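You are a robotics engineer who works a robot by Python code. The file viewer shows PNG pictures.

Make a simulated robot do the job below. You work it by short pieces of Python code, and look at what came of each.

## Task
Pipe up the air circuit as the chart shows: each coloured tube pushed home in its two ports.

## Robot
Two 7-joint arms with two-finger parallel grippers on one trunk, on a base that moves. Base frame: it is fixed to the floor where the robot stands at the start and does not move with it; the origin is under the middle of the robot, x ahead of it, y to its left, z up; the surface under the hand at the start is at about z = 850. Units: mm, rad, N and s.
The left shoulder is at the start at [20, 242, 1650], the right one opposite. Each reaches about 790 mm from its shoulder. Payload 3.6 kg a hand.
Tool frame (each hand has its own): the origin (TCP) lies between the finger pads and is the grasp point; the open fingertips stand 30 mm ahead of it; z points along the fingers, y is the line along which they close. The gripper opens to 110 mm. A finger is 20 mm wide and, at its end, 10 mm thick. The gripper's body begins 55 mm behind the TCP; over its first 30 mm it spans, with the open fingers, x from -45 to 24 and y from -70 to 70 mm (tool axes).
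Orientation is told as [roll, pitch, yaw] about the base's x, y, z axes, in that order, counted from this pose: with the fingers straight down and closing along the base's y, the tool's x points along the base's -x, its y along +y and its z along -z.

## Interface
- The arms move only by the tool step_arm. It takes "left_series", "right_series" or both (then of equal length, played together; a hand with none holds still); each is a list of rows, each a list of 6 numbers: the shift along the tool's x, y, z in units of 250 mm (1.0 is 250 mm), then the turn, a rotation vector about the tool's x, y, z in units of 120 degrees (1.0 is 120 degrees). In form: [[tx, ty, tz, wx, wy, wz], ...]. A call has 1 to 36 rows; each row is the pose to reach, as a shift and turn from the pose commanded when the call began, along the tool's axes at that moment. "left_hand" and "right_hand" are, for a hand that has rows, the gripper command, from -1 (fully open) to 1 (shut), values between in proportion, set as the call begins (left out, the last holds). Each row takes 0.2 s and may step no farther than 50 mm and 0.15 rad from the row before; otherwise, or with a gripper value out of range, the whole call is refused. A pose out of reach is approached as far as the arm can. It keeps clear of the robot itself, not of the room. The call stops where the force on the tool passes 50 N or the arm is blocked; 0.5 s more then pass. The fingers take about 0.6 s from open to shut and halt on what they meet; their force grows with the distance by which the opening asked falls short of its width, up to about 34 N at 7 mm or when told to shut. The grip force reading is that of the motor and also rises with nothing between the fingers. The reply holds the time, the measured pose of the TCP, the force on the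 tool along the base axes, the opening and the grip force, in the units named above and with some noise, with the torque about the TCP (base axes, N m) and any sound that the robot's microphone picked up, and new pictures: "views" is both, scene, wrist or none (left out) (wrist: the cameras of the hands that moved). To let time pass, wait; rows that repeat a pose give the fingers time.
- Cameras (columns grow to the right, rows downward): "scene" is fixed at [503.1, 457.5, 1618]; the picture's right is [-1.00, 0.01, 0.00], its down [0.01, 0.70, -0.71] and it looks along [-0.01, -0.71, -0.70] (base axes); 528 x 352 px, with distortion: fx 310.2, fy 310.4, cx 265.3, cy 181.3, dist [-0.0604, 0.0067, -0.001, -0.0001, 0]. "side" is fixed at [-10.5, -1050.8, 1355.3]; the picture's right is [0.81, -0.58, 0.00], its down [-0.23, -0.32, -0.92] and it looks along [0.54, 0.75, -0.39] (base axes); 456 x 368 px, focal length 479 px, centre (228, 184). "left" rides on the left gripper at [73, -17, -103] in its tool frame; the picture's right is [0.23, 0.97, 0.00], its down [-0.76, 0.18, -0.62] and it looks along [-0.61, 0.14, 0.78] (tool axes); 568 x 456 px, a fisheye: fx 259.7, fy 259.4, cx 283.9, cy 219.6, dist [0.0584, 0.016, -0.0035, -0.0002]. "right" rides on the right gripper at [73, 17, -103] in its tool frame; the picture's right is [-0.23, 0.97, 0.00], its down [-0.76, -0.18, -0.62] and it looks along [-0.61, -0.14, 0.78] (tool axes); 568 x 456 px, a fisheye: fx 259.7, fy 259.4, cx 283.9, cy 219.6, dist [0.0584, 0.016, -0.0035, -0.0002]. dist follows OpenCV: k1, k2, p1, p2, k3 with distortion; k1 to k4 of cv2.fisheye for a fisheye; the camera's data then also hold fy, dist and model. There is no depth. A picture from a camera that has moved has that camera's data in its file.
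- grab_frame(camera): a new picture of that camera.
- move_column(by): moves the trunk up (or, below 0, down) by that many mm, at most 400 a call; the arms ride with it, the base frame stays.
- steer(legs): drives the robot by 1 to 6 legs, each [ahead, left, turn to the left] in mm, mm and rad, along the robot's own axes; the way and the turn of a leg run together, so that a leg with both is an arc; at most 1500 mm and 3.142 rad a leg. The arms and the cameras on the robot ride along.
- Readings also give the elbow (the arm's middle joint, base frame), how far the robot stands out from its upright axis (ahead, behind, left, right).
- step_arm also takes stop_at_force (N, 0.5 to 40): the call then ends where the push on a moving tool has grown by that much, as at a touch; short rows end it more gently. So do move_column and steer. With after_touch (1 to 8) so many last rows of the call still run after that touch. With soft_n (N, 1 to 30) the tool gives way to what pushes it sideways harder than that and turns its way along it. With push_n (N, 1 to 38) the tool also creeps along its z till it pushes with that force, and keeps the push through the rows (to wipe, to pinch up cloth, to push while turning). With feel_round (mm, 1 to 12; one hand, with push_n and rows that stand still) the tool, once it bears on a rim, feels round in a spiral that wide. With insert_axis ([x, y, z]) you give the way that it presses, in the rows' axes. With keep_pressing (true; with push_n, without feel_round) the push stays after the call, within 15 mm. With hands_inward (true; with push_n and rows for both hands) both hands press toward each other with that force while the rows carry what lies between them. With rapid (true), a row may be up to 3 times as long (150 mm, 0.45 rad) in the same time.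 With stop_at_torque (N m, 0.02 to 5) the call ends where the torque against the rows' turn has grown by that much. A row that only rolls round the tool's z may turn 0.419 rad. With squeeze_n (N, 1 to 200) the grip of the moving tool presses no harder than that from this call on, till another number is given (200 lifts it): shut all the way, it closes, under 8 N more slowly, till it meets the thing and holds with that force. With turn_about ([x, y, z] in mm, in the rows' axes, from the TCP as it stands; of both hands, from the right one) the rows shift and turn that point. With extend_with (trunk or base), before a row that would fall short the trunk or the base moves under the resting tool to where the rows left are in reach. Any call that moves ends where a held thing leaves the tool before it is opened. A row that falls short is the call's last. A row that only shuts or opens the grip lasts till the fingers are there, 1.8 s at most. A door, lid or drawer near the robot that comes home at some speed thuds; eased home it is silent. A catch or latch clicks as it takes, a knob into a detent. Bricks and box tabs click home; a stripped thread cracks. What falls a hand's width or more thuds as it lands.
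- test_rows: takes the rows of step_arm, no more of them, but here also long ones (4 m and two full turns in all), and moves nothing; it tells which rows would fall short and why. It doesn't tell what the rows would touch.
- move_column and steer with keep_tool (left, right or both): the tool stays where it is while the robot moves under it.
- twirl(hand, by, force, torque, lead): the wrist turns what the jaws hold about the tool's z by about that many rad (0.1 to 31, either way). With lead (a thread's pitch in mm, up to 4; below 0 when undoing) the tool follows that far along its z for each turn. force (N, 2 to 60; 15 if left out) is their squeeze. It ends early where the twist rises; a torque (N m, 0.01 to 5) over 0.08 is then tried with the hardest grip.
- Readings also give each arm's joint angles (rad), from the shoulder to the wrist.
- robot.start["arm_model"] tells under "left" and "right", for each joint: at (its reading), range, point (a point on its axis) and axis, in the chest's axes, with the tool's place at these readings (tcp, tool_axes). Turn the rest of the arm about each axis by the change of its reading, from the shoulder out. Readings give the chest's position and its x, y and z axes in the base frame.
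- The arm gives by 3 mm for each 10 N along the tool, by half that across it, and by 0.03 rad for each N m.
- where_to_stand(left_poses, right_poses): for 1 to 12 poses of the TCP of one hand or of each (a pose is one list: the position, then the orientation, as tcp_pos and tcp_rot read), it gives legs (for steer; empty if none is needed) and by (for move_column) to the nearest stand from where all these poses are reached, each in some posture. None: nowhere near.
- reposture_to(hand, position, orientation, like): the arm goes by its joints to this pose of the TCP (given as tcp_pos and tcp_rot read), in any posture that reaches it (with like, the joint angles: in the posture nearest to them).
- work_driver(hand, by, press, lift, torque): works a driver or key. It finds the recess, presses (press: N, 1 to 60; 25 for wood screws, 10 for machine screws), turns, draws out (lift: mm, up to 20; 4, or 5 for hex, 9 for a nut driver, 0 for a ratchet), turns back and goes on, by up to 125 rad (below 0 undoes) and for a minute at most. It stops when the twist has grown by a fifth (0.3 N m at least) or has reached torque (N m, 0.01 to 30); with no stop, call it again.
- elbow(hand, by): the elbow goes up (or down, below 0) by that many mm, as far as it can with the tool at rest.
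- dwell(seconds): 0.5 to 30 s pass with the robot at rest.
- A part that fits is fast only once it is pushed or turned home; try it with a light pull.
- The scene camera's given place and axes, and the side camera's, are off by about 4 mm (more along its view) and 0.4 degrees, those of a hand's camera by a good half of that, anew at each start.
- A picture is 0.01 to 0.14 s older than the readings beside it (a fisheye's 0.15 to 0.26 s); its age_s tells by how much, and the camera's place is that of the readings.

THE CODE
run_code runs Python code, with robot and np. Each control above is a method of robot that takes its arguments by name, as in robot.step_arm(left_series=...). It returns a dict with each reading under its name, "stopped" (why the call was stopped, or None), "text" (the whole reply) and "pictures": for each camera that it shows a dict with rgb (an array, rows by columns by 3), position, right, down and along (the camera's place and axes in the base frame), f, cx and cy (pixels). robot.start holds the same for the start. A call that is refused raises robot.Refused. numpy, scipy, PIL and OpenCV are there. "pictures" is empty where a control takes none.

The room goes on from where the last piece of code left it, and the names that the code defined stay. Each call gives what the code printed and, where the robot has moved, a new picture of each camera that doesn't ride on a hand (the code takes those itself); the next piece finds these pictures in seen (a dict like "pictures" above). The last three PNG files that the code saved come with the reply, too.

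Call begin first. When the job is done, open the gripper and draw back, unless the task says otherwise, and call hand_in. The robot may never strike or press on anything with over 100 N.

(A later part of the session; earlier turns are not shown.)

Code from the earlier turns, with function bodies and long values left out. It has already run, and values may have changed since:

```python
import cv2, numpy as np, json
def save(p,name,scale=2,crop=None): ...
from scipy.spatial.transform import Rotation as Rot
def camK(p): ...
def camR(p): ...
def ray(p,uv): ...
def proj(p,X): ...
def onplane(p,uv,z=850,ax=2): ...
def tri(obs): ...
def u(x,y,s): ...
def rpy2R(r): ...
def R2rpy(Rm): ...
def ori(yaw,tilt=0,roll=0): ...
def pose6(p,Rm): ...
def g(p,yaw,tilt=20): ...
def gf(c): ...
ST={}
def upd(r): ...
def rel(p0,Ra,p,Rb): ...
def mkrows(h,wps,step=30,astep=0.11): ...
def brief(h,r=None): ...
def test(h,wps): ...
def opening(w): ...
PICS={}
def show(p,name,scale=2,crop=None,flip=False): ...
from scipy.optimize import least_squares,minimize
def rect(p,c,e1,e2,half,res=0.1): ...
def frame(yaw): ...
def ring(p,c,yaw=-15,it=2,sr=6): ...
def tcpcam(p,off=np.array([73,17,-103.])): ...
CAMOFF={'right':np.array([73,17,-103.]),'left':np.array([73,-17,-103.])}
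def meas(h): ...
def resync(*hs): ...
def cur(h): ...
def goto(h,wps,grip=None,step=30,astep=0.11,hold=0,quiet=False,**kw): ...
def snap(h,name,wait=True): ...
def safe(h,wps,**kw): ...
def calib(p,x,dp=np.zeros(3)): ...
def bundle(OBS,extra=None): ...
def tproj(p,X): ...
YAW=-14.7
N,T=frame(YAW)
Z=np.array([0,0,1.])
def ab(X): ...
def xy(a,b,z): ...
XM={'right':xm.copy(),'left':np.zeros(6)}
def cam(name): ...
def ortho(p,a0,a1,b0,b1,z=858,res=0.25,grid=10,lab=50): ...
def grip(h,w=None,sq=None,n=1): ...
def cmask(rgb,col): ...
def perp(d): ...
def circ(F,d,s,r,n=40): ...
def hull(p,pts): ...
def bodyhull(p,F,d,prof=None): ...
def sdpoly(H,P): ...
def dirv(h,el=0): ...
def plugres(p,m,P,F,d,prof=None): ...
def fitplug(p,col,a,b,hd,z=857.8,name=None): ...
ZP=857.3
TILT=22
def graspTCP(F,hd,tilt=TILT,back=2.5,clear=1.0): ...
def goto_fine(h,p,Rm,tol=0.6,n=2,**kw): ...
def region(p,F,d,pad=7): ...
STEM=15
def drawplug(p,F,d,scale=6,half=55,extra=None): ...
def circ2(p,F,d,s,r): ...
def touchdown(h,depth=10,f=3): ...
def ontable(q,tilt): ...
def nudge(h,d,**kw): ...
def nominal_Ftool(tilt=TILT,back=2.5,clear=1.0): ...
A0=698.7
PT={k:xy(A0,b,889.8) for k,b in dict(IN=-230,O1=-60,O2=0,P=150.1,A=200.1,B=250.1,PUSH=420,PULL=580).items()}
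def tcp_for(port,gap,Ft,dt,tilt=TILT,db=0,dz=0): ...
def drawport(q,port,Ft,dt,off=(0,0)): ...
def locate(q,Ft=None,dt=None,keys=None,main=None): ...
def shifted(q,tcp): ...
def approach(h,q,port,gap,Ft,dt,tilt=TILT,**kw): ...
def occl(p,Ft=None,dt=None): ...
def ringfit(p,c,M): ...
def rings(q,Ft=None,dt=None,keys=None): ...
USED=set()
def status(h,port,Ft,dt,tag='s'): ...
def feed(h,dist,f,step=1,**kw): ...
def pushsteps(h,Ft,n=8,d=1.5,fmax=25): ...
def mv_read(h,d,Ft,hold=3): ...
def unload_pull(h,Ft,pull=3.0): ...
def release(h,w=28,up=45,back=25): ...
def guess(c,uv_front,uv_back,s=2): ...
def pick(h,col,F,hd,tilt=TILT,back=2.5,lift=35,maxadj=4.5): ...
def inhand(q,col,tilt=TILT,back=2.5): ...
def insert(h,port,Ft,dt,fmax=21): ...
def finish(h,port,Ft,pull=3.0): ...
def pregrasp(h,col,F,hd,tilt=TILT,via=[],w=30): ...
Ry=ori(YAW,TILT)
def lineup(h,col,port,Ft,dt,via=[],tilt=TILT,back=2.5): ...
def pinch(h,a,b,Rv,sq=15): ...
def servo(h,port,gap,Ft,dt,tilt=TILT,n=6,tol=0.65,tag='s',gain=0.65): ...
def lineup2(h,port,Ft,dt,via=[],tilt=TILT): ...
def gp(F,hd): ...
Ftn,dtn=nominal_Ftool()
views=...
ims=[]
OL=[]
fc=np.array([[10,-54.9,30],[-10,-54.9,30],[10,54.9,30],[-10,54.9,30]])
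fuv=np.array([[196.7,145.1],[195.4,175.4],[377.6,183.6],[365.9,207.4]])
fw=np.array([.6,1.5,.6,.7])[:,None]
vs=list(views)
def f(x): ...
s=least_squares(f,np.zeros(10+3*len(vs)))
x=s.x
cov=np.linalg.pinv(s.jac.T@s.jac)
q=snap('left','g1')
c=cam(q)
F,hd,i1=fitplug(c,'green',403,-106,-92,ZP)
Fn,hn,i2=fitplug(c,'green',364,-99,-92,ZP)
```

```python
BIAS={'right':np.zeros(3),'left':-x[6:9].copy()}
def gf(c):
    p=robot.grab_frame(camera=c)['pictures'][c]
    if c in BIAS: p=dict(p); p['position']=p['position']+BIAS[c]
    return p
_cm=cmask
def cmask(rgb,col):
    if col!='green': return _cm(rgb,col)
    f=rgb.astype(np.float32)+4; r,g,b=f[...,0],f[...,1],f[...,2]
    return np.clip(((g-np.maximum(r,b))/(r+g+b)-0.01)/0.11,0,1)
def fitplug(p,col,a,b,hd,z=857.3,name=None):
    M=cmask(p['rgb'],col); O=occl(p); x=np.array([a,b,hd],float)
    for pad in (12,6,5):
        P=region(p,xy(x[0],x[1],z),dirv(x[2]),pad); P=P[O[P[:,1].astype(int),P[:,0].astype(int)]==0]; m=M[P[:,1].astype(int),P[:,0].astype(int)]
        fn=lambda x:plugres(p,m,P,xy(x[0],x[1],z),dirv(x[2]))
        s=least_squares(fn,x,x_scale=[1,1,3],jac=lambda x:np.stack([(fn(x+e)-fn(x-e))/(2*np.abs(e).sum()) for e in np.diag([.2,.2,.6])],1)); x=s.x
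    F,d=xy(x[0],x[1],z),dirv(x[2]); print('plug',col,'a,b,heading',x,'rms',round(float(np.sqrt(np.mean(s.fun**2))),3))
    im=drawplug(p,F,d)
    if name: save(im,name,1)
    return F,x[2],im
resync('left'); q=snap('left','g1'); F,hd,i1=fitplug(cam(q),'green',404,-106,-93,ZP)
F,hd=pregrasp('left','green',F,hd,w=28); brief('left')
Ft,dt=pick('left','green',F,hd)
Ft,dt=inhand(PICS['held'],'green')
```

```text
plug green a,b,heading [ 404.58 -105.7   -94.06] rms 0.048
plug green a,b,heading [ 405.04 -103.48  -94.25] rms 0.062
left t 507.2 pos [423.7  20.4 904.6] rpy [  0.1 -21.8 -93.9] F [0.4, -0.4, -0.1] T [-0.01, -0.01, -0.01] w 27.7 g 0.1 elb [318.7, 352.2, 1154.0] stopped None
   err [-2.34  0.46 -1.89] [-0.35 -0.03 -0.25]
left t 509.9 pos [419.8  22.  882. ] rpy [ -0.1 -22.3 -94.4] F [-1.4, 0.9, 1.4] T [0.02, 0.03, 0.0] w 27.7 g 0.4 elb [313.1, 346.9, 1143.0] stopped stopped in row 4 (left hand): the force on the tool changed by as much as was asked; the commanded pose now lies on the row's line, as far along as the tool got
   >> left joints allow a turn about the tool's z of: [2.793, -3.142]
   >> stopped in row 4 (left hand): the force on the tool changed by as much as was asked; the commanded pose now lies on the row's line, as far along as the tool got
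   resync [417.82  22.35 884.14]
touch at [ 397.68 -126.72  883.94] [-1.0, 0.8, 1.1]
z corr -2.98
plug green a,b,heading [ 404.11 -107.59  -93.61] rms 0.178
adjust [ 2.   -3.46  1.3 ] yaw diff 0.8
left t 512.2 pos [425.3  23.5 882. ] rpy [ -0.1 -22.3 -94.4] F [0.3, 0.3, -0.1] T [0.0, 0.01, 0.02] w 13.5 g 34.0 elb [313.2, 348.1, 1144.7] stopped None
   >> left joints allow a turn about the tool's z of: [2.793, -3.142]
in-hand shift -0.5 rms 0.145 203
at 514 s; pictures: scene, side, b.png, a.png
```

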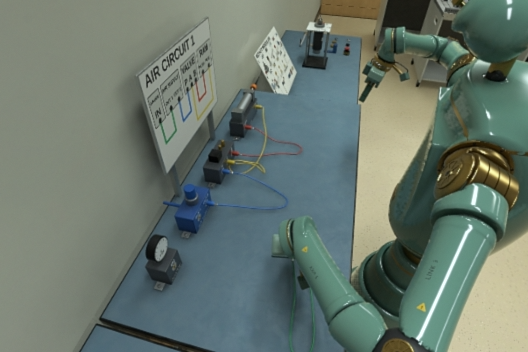

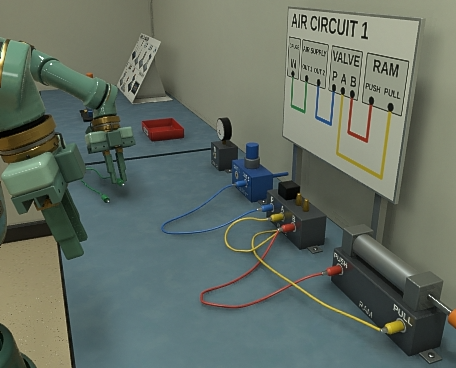

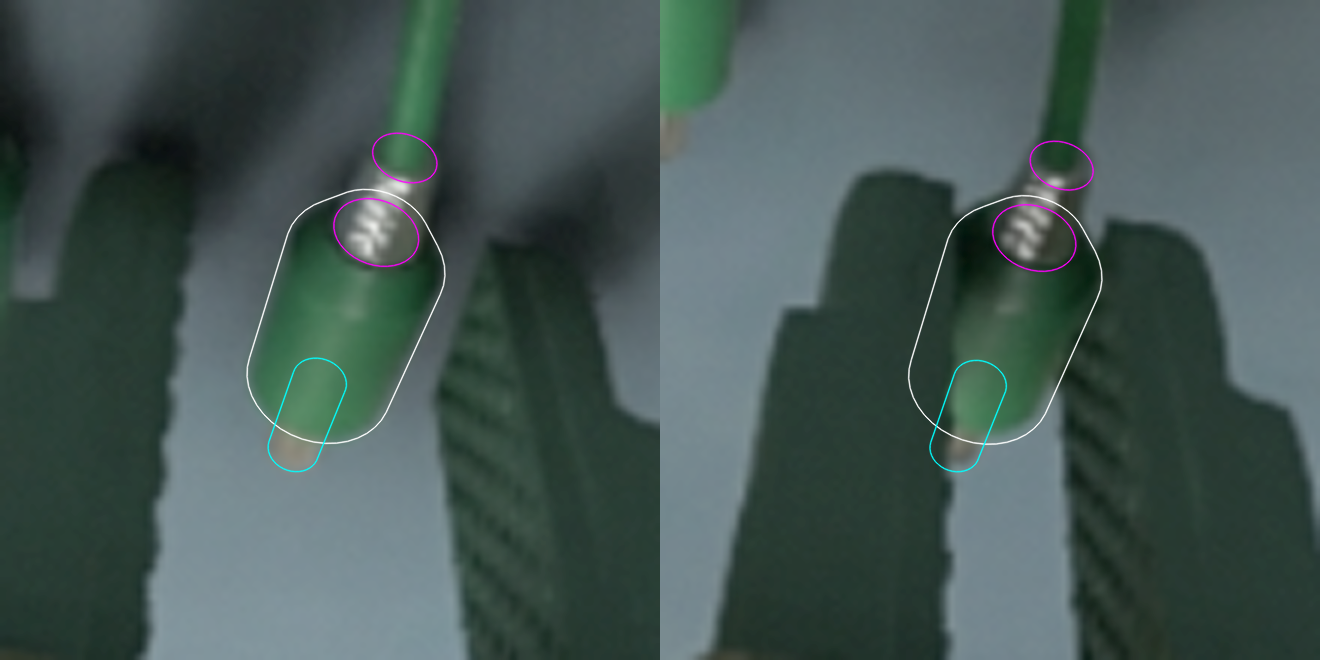

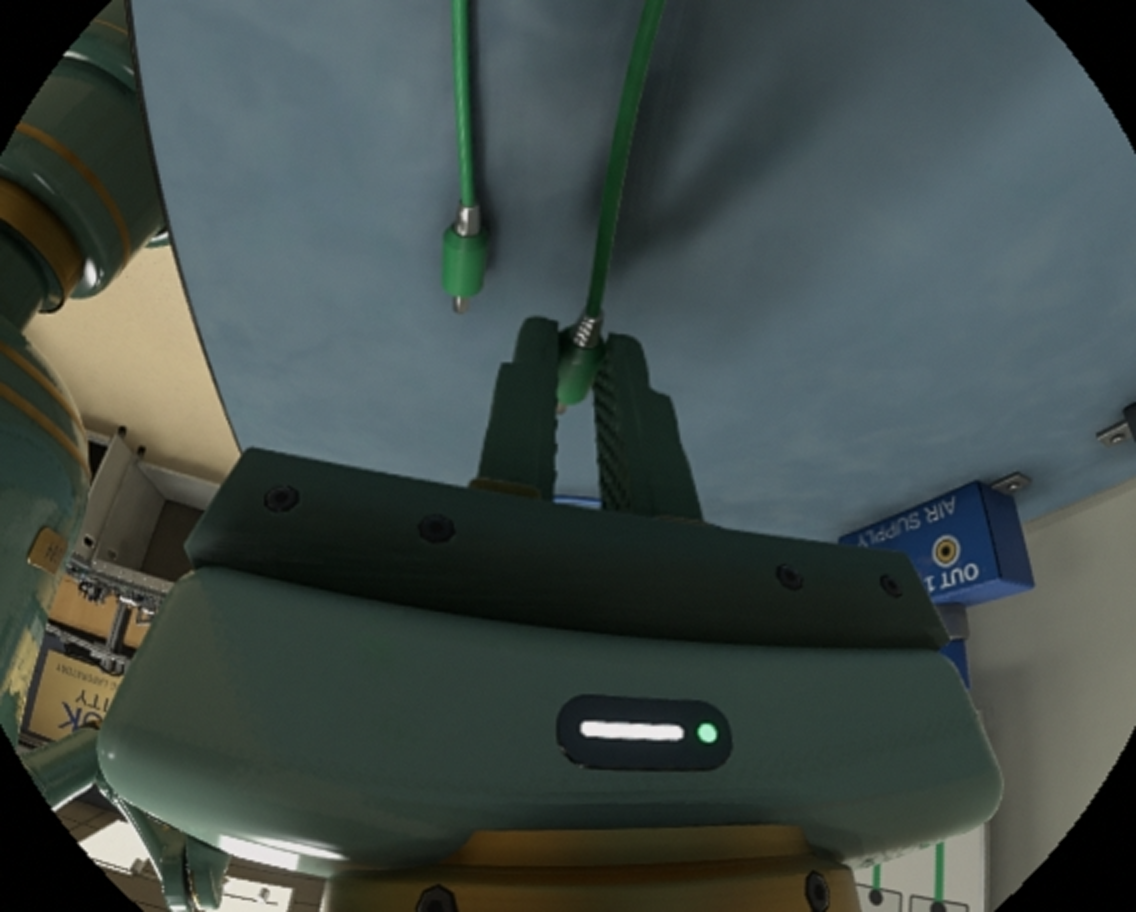

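```python
def rings(q,Ft=None,dt=None,keys=None):
    p=cam(q); M=occl(p,Ft,dt); out={}
    for k in USED:
        F=PT[k]-N*0.5
        H=hull(p,np.vstack([circ(F,N,0,8.6),circ(F,N,22,8.6),circ(F,N,36,5)])); cv2.fillConvexPoly(M,np.round(H).astype(np.int32),1)
    for k in keys or PT:
        if k in USED or np.linalg.norm(PT[k]-p['position'])>330: continue
        r=ringfit(p,PT[k],M)
        if r is not None: out[k]=r
    print('  rings',' | '.join('%s %s u%.2f v%.2f'%(k,*r) for k,r in out.items()))
    return out
def locate(q,Ft=None,dt=None,keys=None,main=None):
    o=rings(q,Ft,dt,keys); p=cam(q)
    o={k:v for k,v in o.items() if v[1]<0.25}
    obs={k:proj(p,PT[k]+T*v[0][0]+Z*v[0][1]) for k,v in o.items()}
    prior=0.5*(q['cmd'][0]-q['tcp']) if np.linalg.norm(q['cmd'][0]-q['tcp'])<3.5 else np.zeros(3)
    def f(x):
        c=dict(p); c['position']=p['position']+x[:3]; Rc=Rot.from_rotvec(x[3:]).as_matrix()@camR(p); c['right'],c['down'],c['along']=Rc.T
        return np.concatenate([(x[:3]-prior)/2.0,x[3:]/0.0012]+[(proj(c,PT[k])-uv)/(0.15 if k==main else 0.3) for k,uv in obs.items()])
    s=least_squares(f,np.zeros(6)); print('  correction a,b,z',ab(s.x[:3]),'cost',round(2*s.cost,1))
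    return q['tcp']+s.x[:3]
safe('left',[(xy(470,-150,935),ori(-60,TILT)),(xy(570,-205,930),Ry)],step=12,quiet=True)
lineup2('left','IN',Ft,dt)
print(test('left',[(cur('left')[0]+N*32,cur('left')[1])]))
```

```text
rings IN [-1.11  1.04] u0.05 v0.47 | O1 [-0.96  1.26] u0.04 v1.00
  correction a,b,z [ 0.21  1.06 -1.19] cost 0.5
  tip now [ 676.62 -223.78  890.94] axis [ 1. -0.  0.]
  rings IN [-1.02  0.79] u0.05 v0.26 | O1 [-1.4   0.99] u0.05 v1.00
  correction a,b,z [-0.26  1.05 -0.65] cost 0.6
tip [ 694.46 -229.63  888.79] error [ 1.24 -0.37  1.01] axis [ 1. -0.  0.]
  rings IN [-0.76 -0.46] u0.04 v0.27 | O1 [-0.41 -0.39] u0.05 v1.00
  correction a,b,z [0.32 0.71 0.24] cost 0.1
tip [ 695.11 -229.78  889.32] error [ 0.59 -0.22  0.48] axis [ 1. -0. -0.]
left t 523.3 pos [695.6  55.1 911.9] rpy [  0.  -21.8 -14.7] F [-3.4, 0.5, 0.0] T [0.05, 0.12, -0.01] w 13.5 g 33.7 elb [388.1, 232.6, 1099.4] stopped None
every row is in reach
at 523 s; pictures: scene, side, b.png, a.png
```

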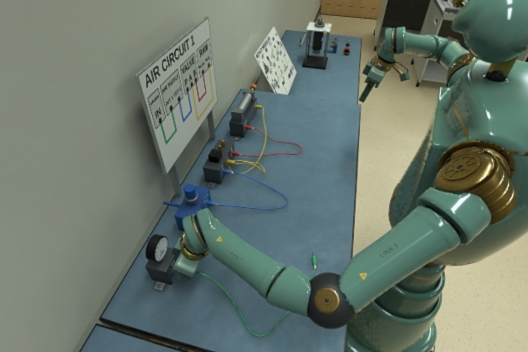

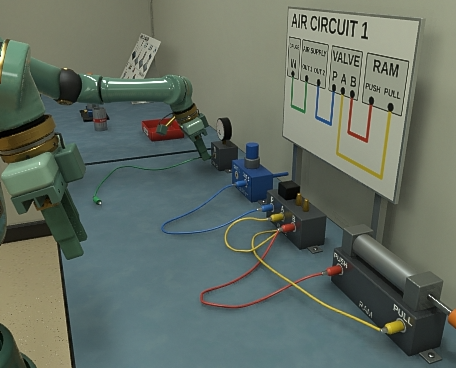

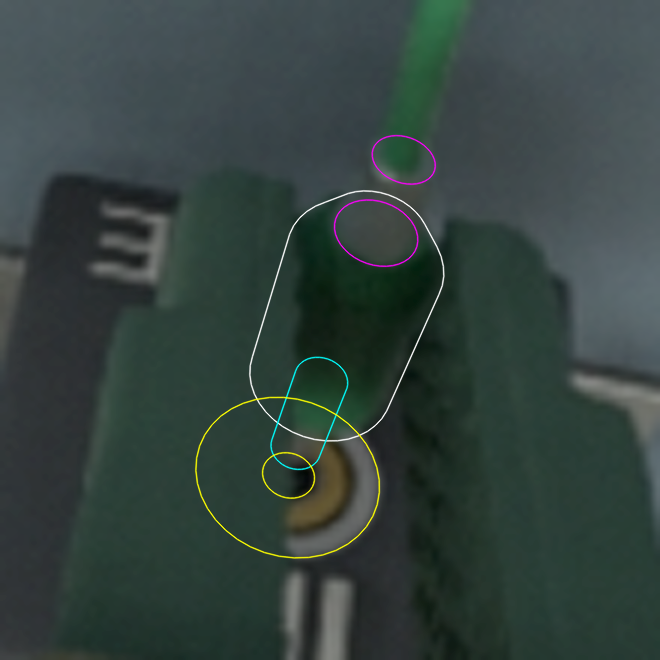

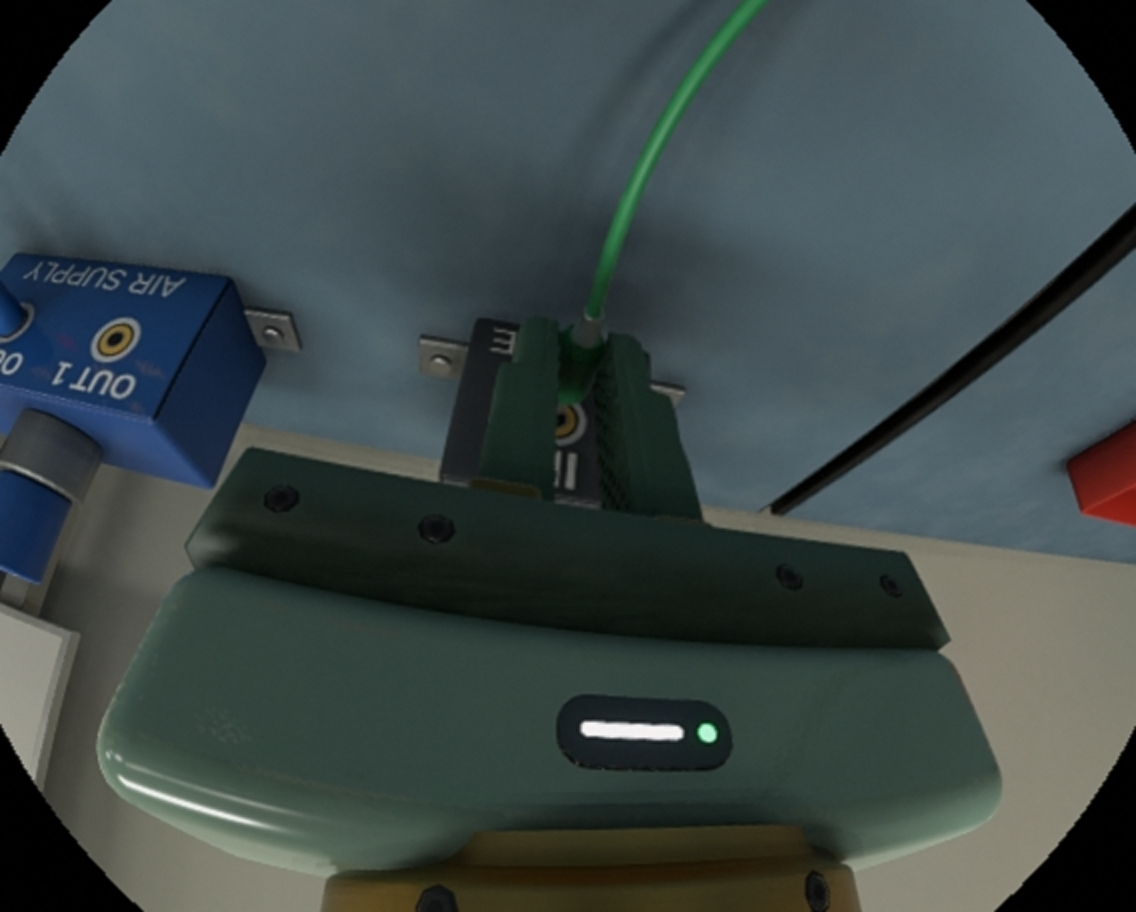

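```python
for i in range(2):
    r=upd(robot.dwell(seconds=1.0)); print(ab(r['left_wrist_force']),r['left_torque'])
mv_read('left',-N*3,Ft,hold=6)
r=upd(robot.dwell(seconds=1.0)); print(ab(r['left_wrist_force']),r['left_torque'])
q=snap('left','s'); tc=locate(q,Ft,dt,main='IN'); print('tip',ab(tc+q['Rt']@(Ft+STEM*dt)))
save(drawport(shifted(q,tc),'IN',Ft,dt),'b.png',1)
save(gf('side'),'c.png',10,(170,110,260,190))
```

```text
[-3.17  0.93 -0.4 ] [-0.01, 0.09, -0.01]
[-3.51  0.4  -0.8 ] [0.02, 0.13, -0.06]
  face(read) [ 682.06 -231.72  886.57] cam [ 678.34 -230.19  889.06] F [-0.05 -0.19 -0.8 ] w 13.5 []
[-0.15 -0.58 -0.5 ] [0.01, 0.02, 0.0]
  rings IN [ 0.37 -0.38] u0.06 v0.30 | O1 [ 0.78 -0.43] u0.05 v1.00
  correction a,b,z [ 0.31 -0.4   0.18] cost 0.3
tip [ 693.65 -230.58  889.23]
at 529 s; pictures: scene, side, b.png, c.png
```

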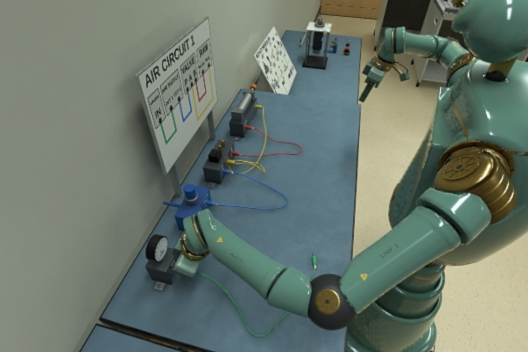

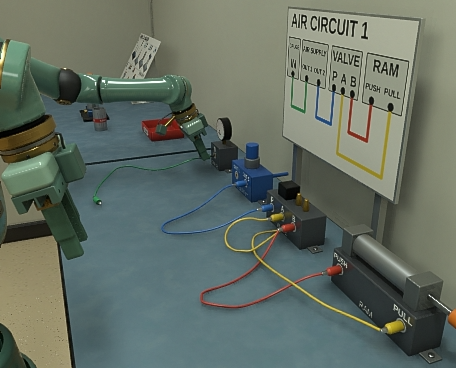

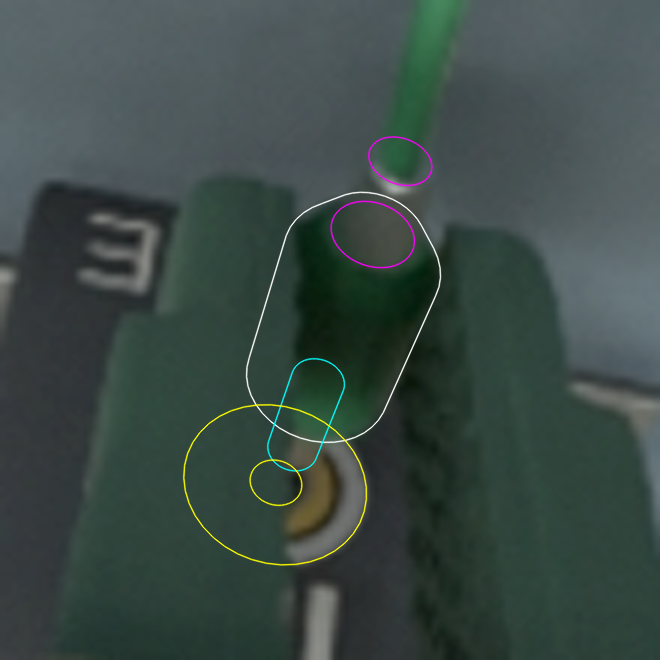

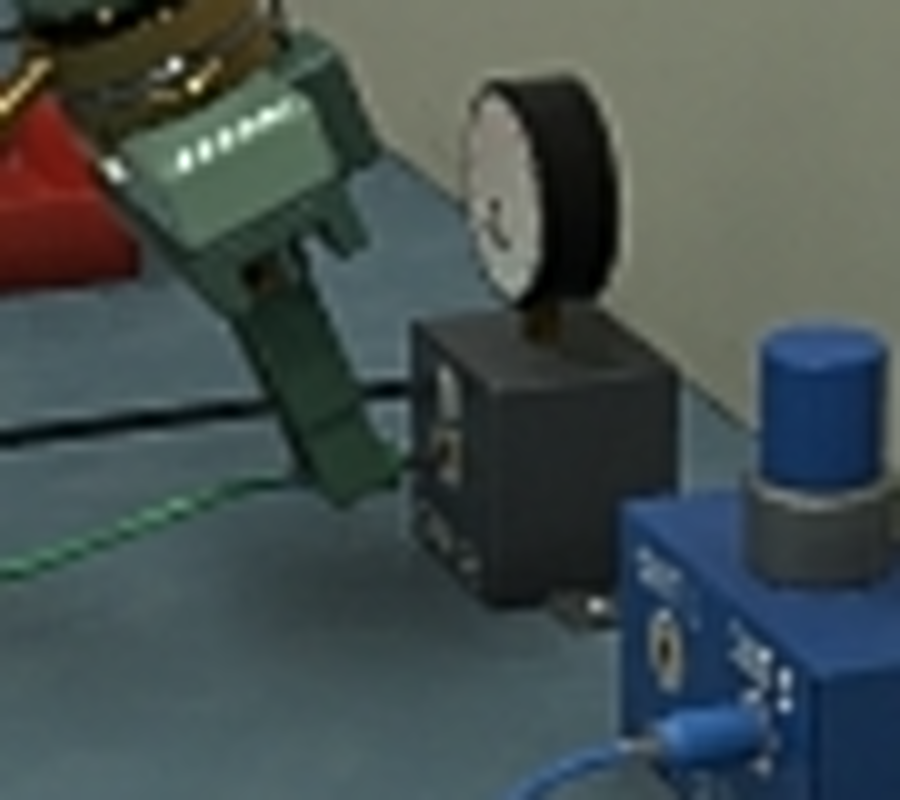

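```python
pr=cam('m2'); ruv=np.array([[190.1,186.8],[202.4,211],[376.6,146.3],[377.6,178]])
for uv in ruv:
    d=pr['Rt'].T@ray(pr,uv); o=pr['Rt'].T@(pr['position']-pr['tcp']); print(o+d*(30-o[2])/d[2])
fc=np.array([[10,-56,30],[-10,-56,30],[10,56,30],[-10,56,30.]])
def f(x):
    D=x[10:].reshape(-1,3); r=[x[:3]/2.0,x[3:6]/0.004,x[6:9]/1.2,[x[9]/0.3],D.ravel()/0.8]
    for v,k,px in OL:
        P=PT[k]+x[6:9]+(T*x[9] if k=='IN' else 0); r.append((proj(calib(PICS[v],x,D[vs.index(v)]),P)-px)/0.25)
    r.append(((tproj(calib(PICS['L1'],x),fc)-fuv)/fw).ravel())
    return np.concatenate(r)
s=least_squares(f,np.zeros(10+3*len(vs))); x=s.x
print(x[:3],np.degrees(x[3:6]),'world shift abz',ab(x[6:9]),x[9],'cost',2*s.cost,len(s.fun)-len(x)); print(tproj(calib(PICS['L1'],x),fc)-fuv)
XM['left']=x[:6].copy(); BIAS['left']=-x[6:9].copy()
Ft,dt=inhand(PICS['held'],'green')
resync('left'); q=snap('left','s'); tc=locate(q,Ft,dt,main='IN'); print('tip',ab(tc+q['Rt']@(Ft+STEM*dt)),'(the touch was 1.5 mm further on)')
save(drawport(shifted(q,tc),'IN',Ft,dt),'b.png',1)
```

```text
[  9.1  -56.43  30.  ]
[-10.12 -56.21  30.  ]
[10.88 56.21 30.  ]
[-10.05  56.2   30.  ]
[ 1.41 -2.64 -3.51] [-0.06 -0.15 -0.08] world shift abz [ 0.84  1.3  -2.01] 0.15940595660683224 cost 28.856729391833852 24
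[[-0.25 -0.25]
 [-0.52 -0.8 ]
 [ 0.23 -0.5 ]
 [-0.41  0.59]]
in-hand shift -0.1 rms 0.131 201
  rings IN [ 0.64 -0.36] u0.05 v0.30 | O1 [ 1.03 -0.39] u0.05 v1.00
  correction a,b,z [ 0.32 -0.67  0.16] cost 0.1
tip [ 695.75 -230.82  887.84] (the touch was 1.5 mm further on)
at 530 s; pictures: scene, side, b.png
```

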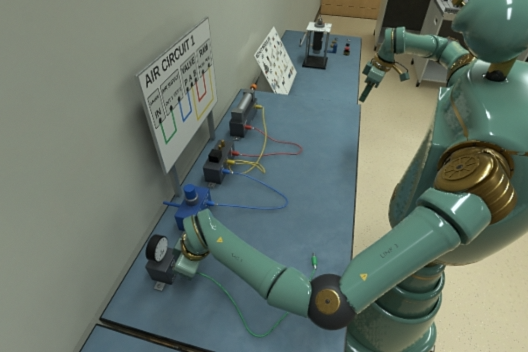

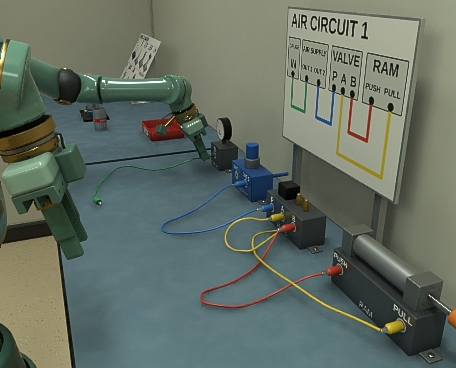

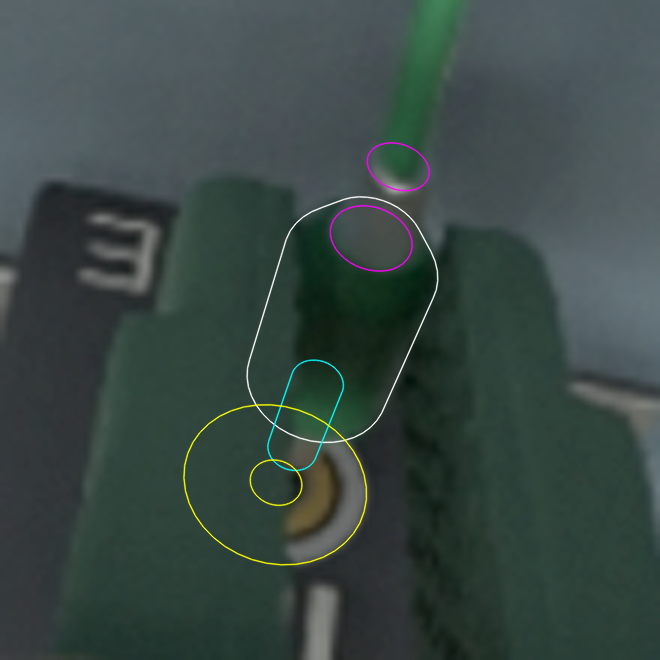

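```python
q=servo('left','IN',3.8,Ft,dt); print(ST['left_wrist_force'])
if np.hypot(*q['err'][1:])<0.8: insert('left','IN',Ft,dt)
save(gf('side'),'c.png',10,(170,110,260,190))
```

```text
rings IN [ 0.55 -0.38] u0.05 v0.30 | O1 [ 0.97 -0.41] u0.05 v1.00
  correction a,b,z [ 0.35 -0.58  0.16] cost 0.1
tip [ 695.75 -230.83  887.85] error [-0.85  0.83  1.95] axis [ 1.  0. -0.]
  rings IN [0.18 0.32] u0.03 v0.25 | O1 [0.48 0.42] u0.05 v1.00
  correction a,b,z [ 0.28 -0.21 -0.52] cost 0.1
tip [ 695.56 -230.53  890.06] error [-0.66  0.53 -0.26] axis [ 1.  0. -0.]
[0.0, -0.5, -0.3]
left t 533.1 pos [697.1  54.  913.7] rpy [  0.1 -21.3 -15. ] F [-1.9, 0.2, -1.0] T [0.01, 0.05, -0.03] w 13.5 g 34.5 elb [389.3, 231.1, 1101.8] stopped stopped in row 7 (left hand): the force on the tool changed by as much as was asked; the commanded pose now lies on the row's line, as far along as the tool got
   >> left joints allow a turn about the tool's z of: [3.84, -3.84]
   >> stopped in row 7 (left hand): the force on the tool changed by as much as was asked; the commanded pose now lies on the row's line, as far along as the tool got
   resync [696.09  55.08 915.2 ]
  rings O1 [-0.03  0.55] u0.04 v1.00
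  correction a,b,z [-0.08 -0.05 -0.48] cost 0.1
front face [ 681.73 -230.46  889.19] gap to port face 17.0 force abz [-2.73  0.61 -0.8 ] T [-0.01, 0.11, 0.03] w 13.5 reading [ 683.14 -229.28  888.68]
NOT IN
at 534 s; pictures: scene, side, b.png, c.png
```

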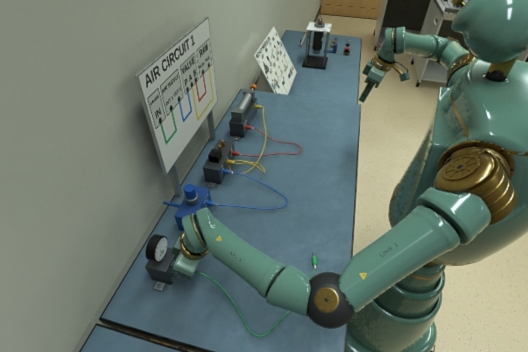

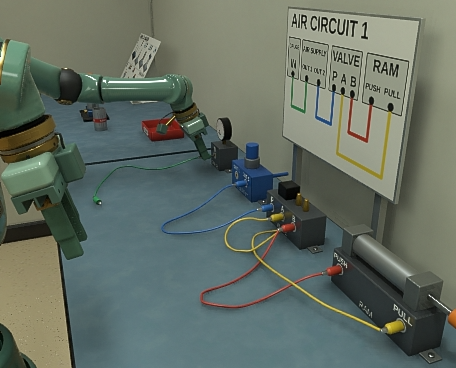

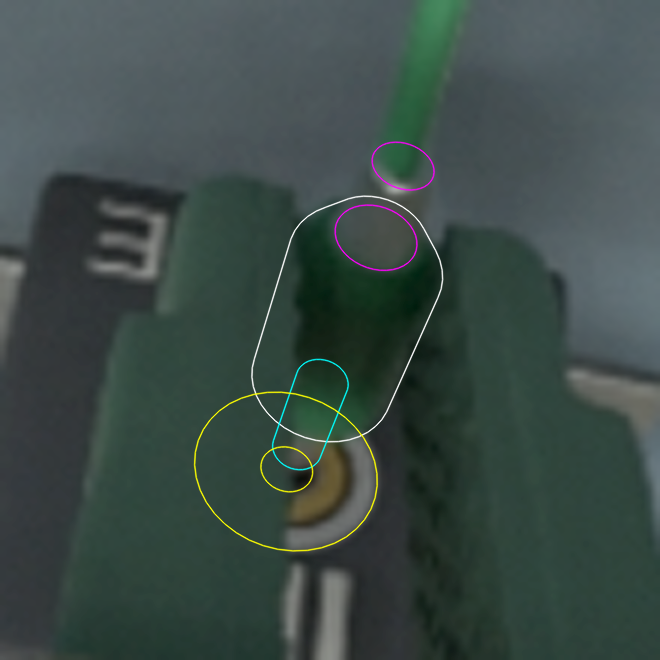

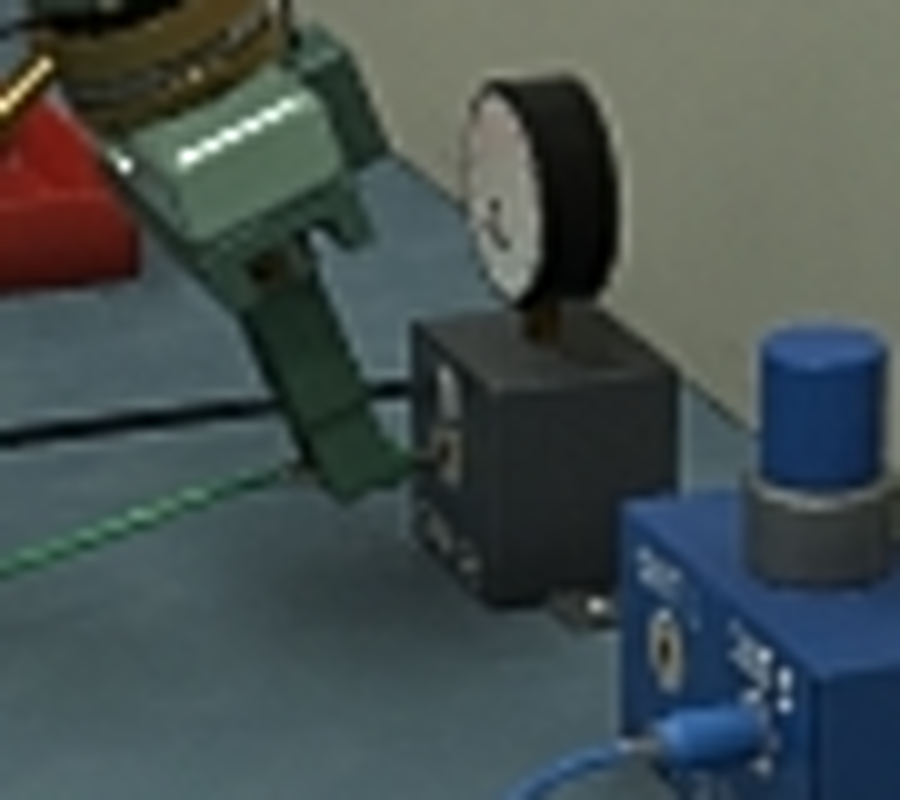

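```python
q=snap('left','s'); tc=locate(q,Ft,dt,main='IN'); tip=tc+q['Rt']@(Ft+STEM*dt); print('tip at touch',ab(tip))
camt=CAMOFF['left']+XM['left'][:3]; los=Ft+STEM*dt-camt; los=los/(N@(q['Rt']@los)); DL=los*(A0-N@tip); print('shift',ab(q['Rt']@DL))
Ft0L=Ft.copy(); Ft=Ft+DL
mv_read('left',-N*3.5,Ft)
q=servo('left','IN',2.5,Ft,dt,tol=0.55); print(ST['left_wrist_force'])
if np.hypot(*q['err'][1:])<0.8: insert('left','IN',Ft,dt)
save(gf('side'),'c.png',10,(170,110,260,190))
```

```text
rings IN [0.1 0.4] u0.03 v0.25 | O1 [-0.01  0.5 ] u0.05 v1.00
  correction a,b,z [-0.07 -0.09 -0.36] cost 0.2
tip at touch [ 696.73 -230.48  889.17]
shift [ 1.97 -0.27 -1.31]
  face(read) [ 681.66 -230.91  888.7 ] cam [ 683.11 -230.49  889.51] F [-0.85  0.33 -0.6 ] w 13.5 []
  rings IN [0.08 1.14] u0.04 v0.25 | O1 [-1.47  0.79] u0.05 v1.00
  correction a,b,z [-1.48  0.12 -0.14] cost 0.9
tip [ 696.66 -229.93  889.18] error [-0.46 -0.07  0.62] axis [ 1.    0.01 -0.  ]
  rings IN [0.12 1.15] u0.03 v0.24 | O1 [-1.41  0.79] u0.05 v1.00
  correction a,b,z [-1.46  0.07 -0.15] cost 1.0
tip [ 696.67 -230.25  889.2 ] error [-0.47  0.25  0.6 ] axis [ 1.  0. -0.]
  rings IN [-0.39 -0.21] u0.04 v0.26 | O1 [-0.48 -0.13] u0.04 v1.00
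  correction a,b,z [-0.04  0.39  0.23] cost 0.1
tip [ 696.05 -229.82  889.68] error [ 0.15 -0.18  0.12] axis [ 1.  0. -0.]
[0.0, 0.5, -0.5]
left t 541.6 pos [704.9  51.7 915.2] rpy [  0.3 -21.8 -15. ] F [-3.0, 1.2, 1.2] T [0.02, 0.0, 0.05] w 13.5 g 33.6 elb [392.5, 225.6, 1102.8] stopped stopped in row 18 (left hand): the force on the tool changed by as much as was asked; the commanded pose now lies on the row's line, as far along as the tool got
   >> left joints allow a turn about the tool's z of: [3.84, -2.269]
   >> stopped in row 18 (left hand): the force on the tool changed by as much as was asked; the commanded pose now lies on the row's line, as far along as the tool got
   resync [705.01  53.94 916.31]
  rings O1 [-1.34  0.32] u0.05 v1.00
  correction a,b,z [-0.62  0.63  0.12] cost 0.2
front face [ 692.51 -230.8   890.13] gap to port face 6.2 force abz [-1.58 -0.52  0.2 ] T [0.05, 0.0, 0.04] w 13.5 reading [ 693.59 -229.23  888.9 ]
0 face(read) [ 693.56 -229.26  888.9 ] cam [ 693.37 -230.29  890.38] F [-3.71  2.42  0.8 ] T [-0.02, 0.06, -0.03] w 13.5 []
1 face(read) [ 693.66 -229.22  888.98] cam [ 693.31 -231.05  891.56] F [-6.26  1.75  1.6 ] T [-0.01, 0.1, -0.04] w 13.5 []
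2 face(read) [ 693.98 -230.07  890.03] cam [ 694.44 -230.96  890.46] F [-12.3    1.99   1.5 ] T [-0.01, 0.23, -0.07] w 13.5 []
3 face(read) [ 695.85 -230.73  889.18] cam [ 692.97 -230.45  890.14] F [-13.62   1.3    1.3 ] T [0.04, 0.25, -0.06] w 13.5 []
4 face(read) [ 698.07 -230.63  890.4 ] cam [ 696.8  -231.4   890.48] F [-9.55  0.23  1.2 ] T [0.05, 0.25, -0.01] w 13.5 ['heard: snap']
5 face(read) [ 698.59 -230.85  889.55] cam [ 697.93 -230.5   890.92] F [-12.11  -0.44   0.2 ] T [0.01, 0.28, 0.01] w 13.5 []
6 face(read) [ 698.74 -230.86  889.61] cam [ 697.08 -231.3   890.57] F [-18.54   1.04   0.4 ] T [0.05, 0.36, -0.02] w 13.5 []
7 face(read) [ 698.66 -230.88  889.53] cam [ 696.94 -231.58  890.38] F [-21.     2.31   1.4 ] T [0.07, 0.36, -0.04] w 13.5 []
  rings O1 [-0.69  1.41] u0.05 v1.00
  correction a,b,z [-0.63 -0.04 -0.9 ] cost 0.3
front face [ 696.92 -231.26  890.38] gap to port face 1.8 force abz [-21.06   1.7    1.7 ] T [0.03, 0.37, -0.02] w 13.5 reading [ 698.66 -230.88  889.53]
at 551 s; pictures: scene, side, b.png, c.png
```

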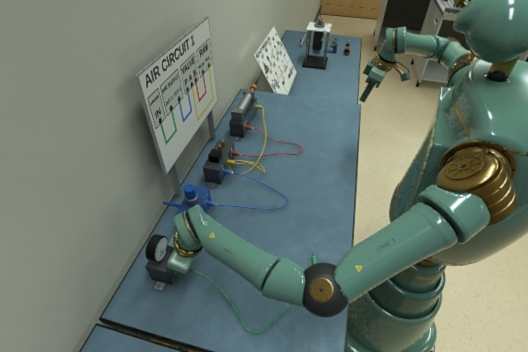

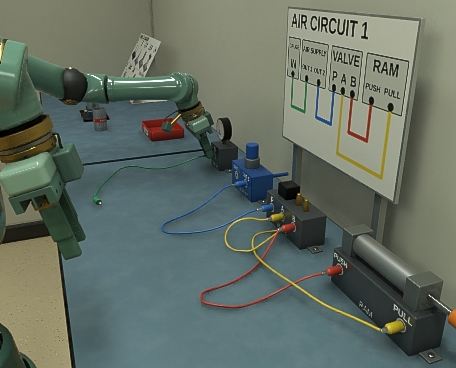

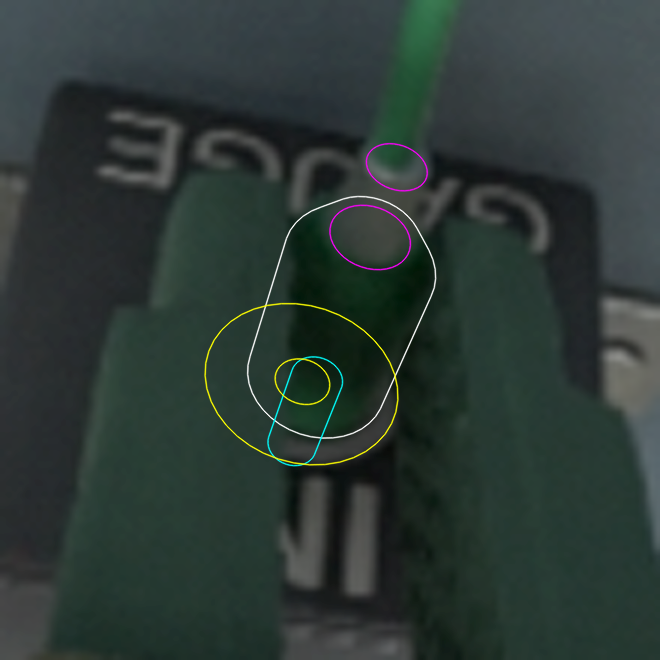

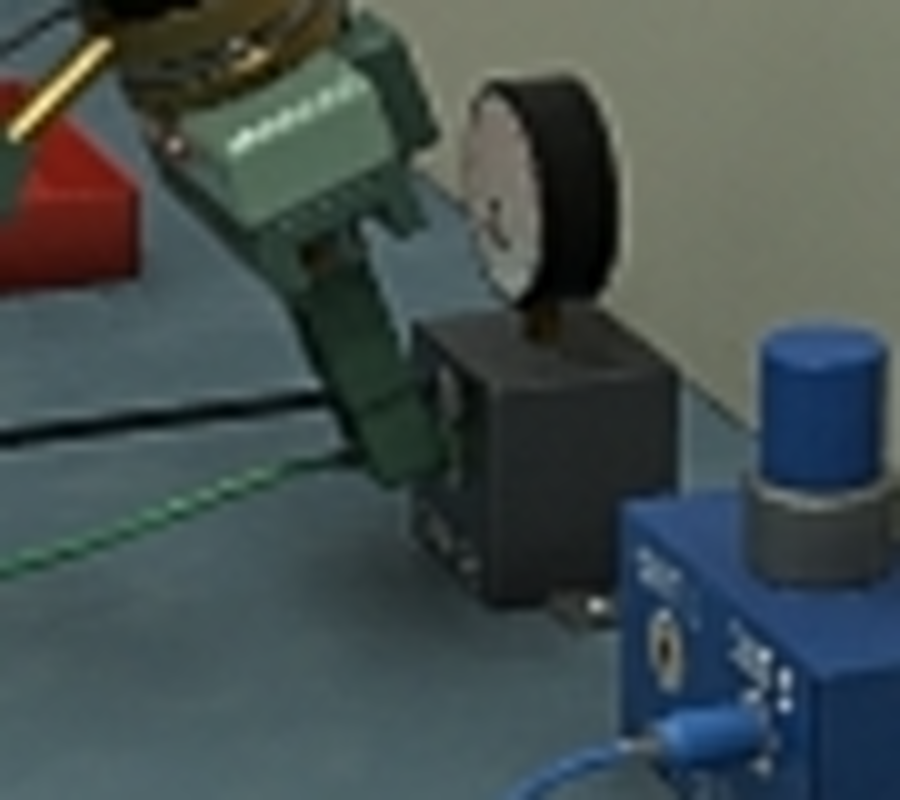

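```python
finish('left','IN',Ft); resync('left')
safe('left',[(xy(610,-225,975),Ry)],quiet=True); q=snap('left','z2'); save(q,'c.png')
safe('left',[(xy(480,-170,970),ori(-50,15)),(xy(372,-130,940),ori(-92,15))],grip=opening(30),quiet=True); brief('left')
q=snap('left','g2'); save(q,'a.png'); c=cam(q)
F,hd,i1=fitplug(c,'green',366,-99,-94,ZP,'b.png')
```

```text
face(read) [ 698.65 -230.75  889.4 ] cam [ 697.22 -229.64  889.43] F [-6.93  0.78  0.2 ] w 13.5 []
  face(read) [ 698.69 -230.75  889.42] cam [ 698.26 -230.68  890.81] F [-1.28  0.23  1.  ] w 13.5 []
  face(read) [ 698.65 -230.77  889.37] cam [ 698.28 -231.08  890.8 ] F [ 1.66 -1.57  2.1 ] w 13.5 []
  face(read) [ 698.67 -230.89  889.42] cam [ 697.62 -231.61  891.17] F [ 6.4  -0.03 -0.5 ] w 13.5 []
  face(read) [ 698.61 -230.69  889.45] cam [ 697.58 -229.65  889.23] F [-0.74  0.71 -1.7 ] w 13.5 []
left t 557.5 pos [710.2  51.3 915.6] rpy [  0.2 -21.7 -15.1] F [0.3, 0.4, 0.0] T [0.0, -0.02, 0.01] w 28.7 g 0.0 elb [394.0, 218.9, 1098.1] stopped None
   >> left joints allow a turn about the tool's z of: [3.84, -2.269]
left t 564.2 pos [393.4  30.8 938. ] rpy [  0.2 -15.3 -92.1] F [0.3, -1.1, -0.1] T [0.0, 0.02, 0.01] w 29.2 g 0.2 elb [315.3, 354.6, 1171.4] stopped None
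   >> left joints allow a turn about the tool's z of: [3.142, -2.793]
plug green a,b,heading [ 692.73 -269.66  913.84] rms 0.0
at 565 s; pictures: scene, side, c.png, a.png, b.png
```

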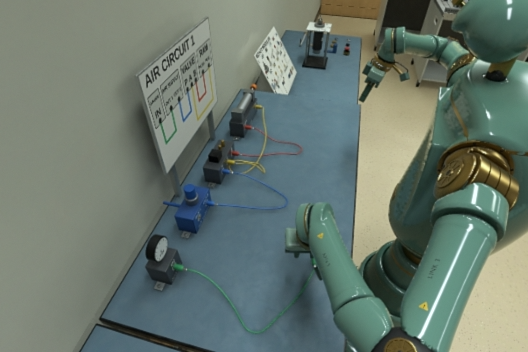

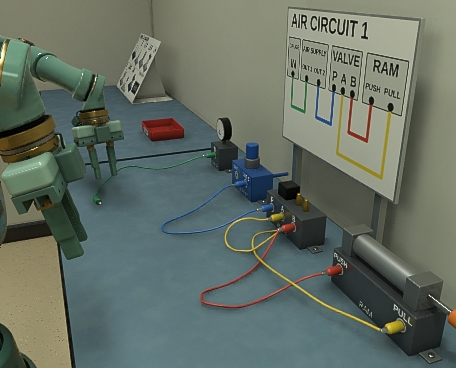

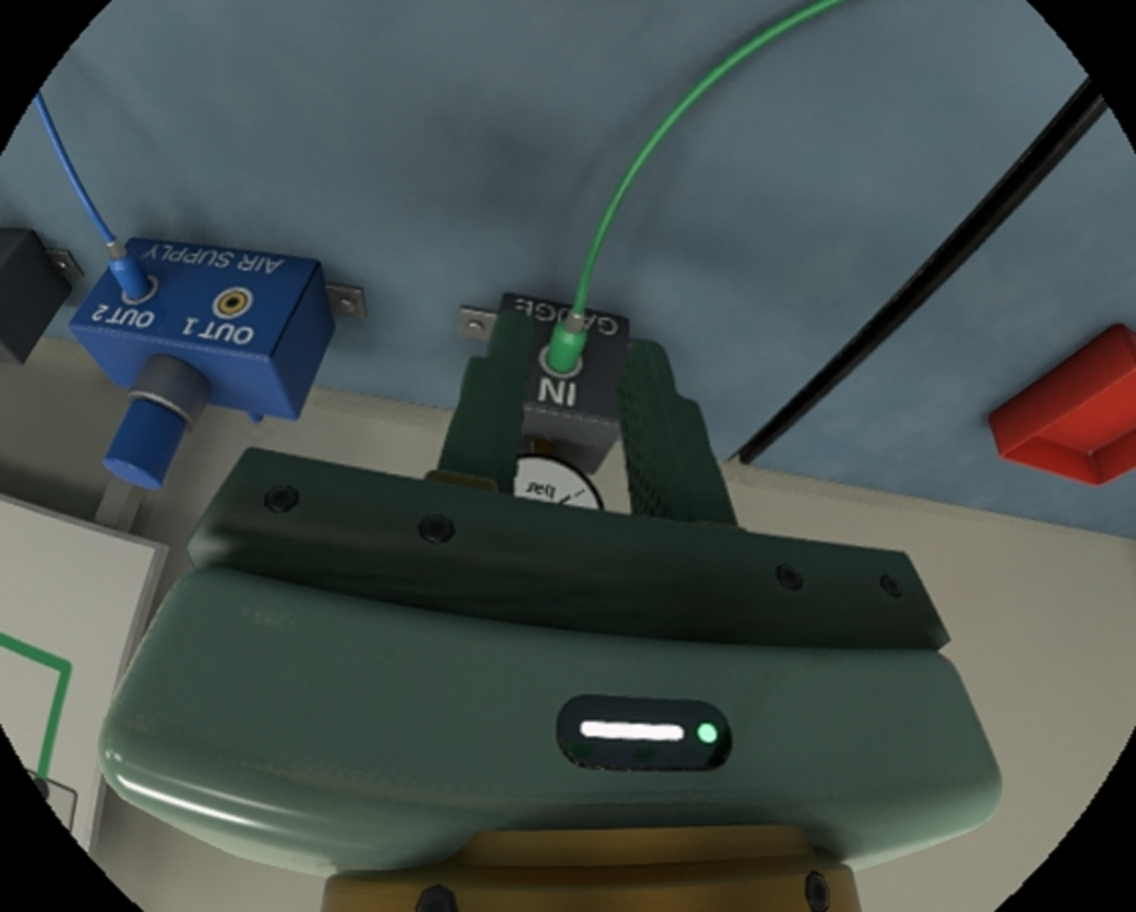

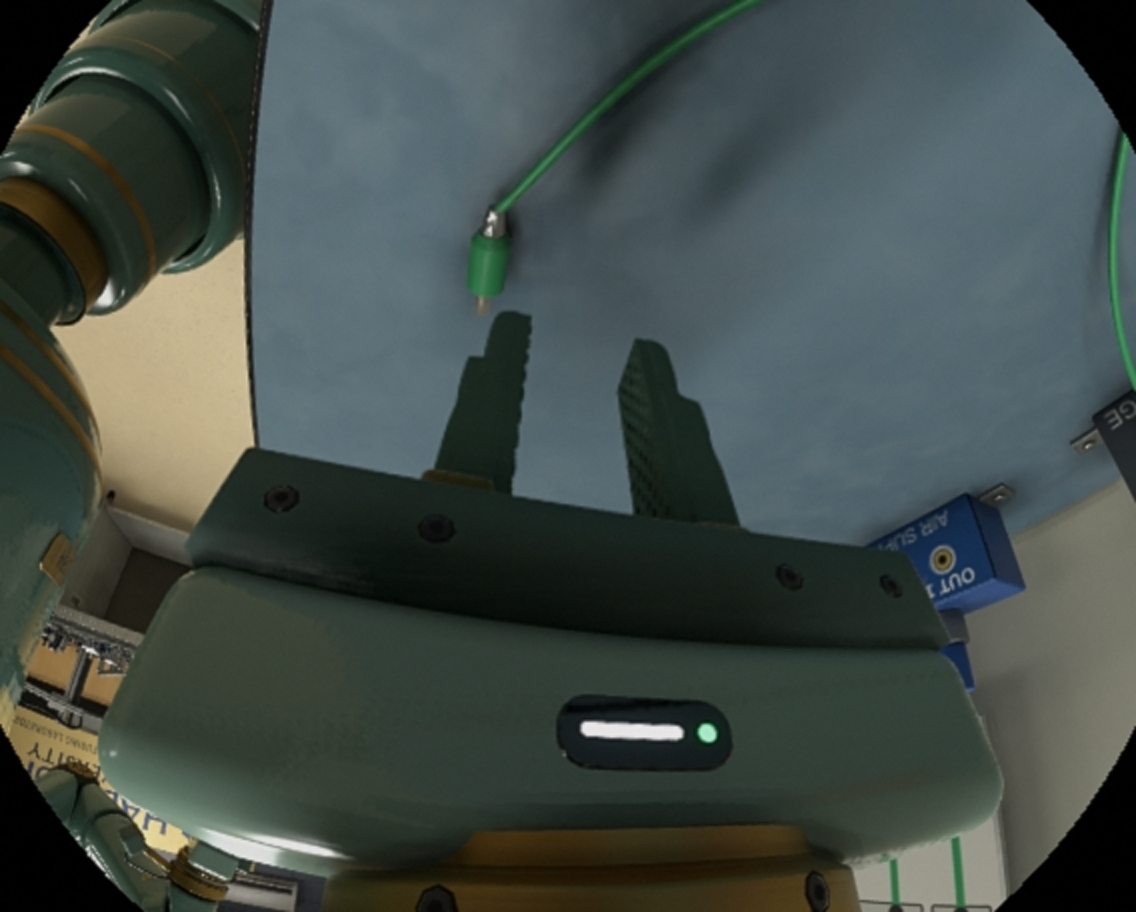

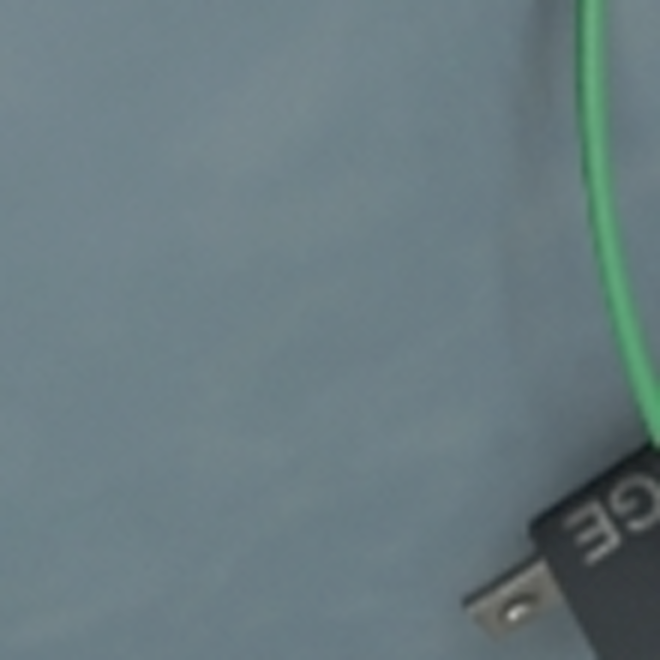

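```python
F,hd,i1=fitplug(c,'green',*guess(c,(482,312),(496,210)),ZP)
F,hd=pregrasp('left','green',F,hd,w=30); brief('left')
Ft,dt=pick('left','green',F,hd)
Ft,dt=inhand(PICS['held'],'green')
```

```text
plug green a,b,heading [345.95 -92.81 -91.92] rms 0.058
plug green a,b,heading [346.12 -93.95 -91.41] rms 0.061
left t 566.3 pos [357.8  24.  907.9] rpy [  0.2 -22.2 -92. ] F [-0.3, 0.0, 0.1] T [0.03, 0.02, -0.01] w 29.2 g 0.2 elb [305.4, 363.4, 1173.4] stopped None
left t 569.5 pos [360.3  22.8 881.2] rpy [  0.1 -22.  -91.5] F [0.1, 0.7, 1.0] T [0.02, 0.01, -0.02] w 29.6 g 0.0 elb [301.3, 364.3, 1158.5] stopped stopped in row 7 (left hand): the force on the tool changed by as much as was asked; the commanded pose now lies on the row's line, as far along as the tool got
   >> left joints allow a turn about the tool's z of: [3.142, -2.967]
   >> stopped in row 7 (left hand): the force on the tool changed by as much as was asked; the commanded pose now lies on the row's line, as far along as the tool got
   resync [358.93  25.79 881.57]
touch at [ 340.73 -116.05  881.57] [-0.7, -0.1, 1.6]
z corr -0.61
plug green a,b,heading [345.11 -95.65 -91.19] rms 0.137
adjust [-1.   -1.98  1.3 ] yaw diff 0.3
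left t 571.2 pos [360.1  27.5 882.2] rpy [  0.1 -22.  -91.5] F [-0.1, 0.7, 0.8] T [0.02, -0.01, 0.03] w 13.7 g 34.0 elb [302.1, 361.3, 1161.4] stopped None
   >> left joints allow a turn about the tool's z of: [2.967, -2.967]
in-hand shift 0.2 rms 0.087 208
at 573 s; pictures: scene, side, b.png, a.png
```

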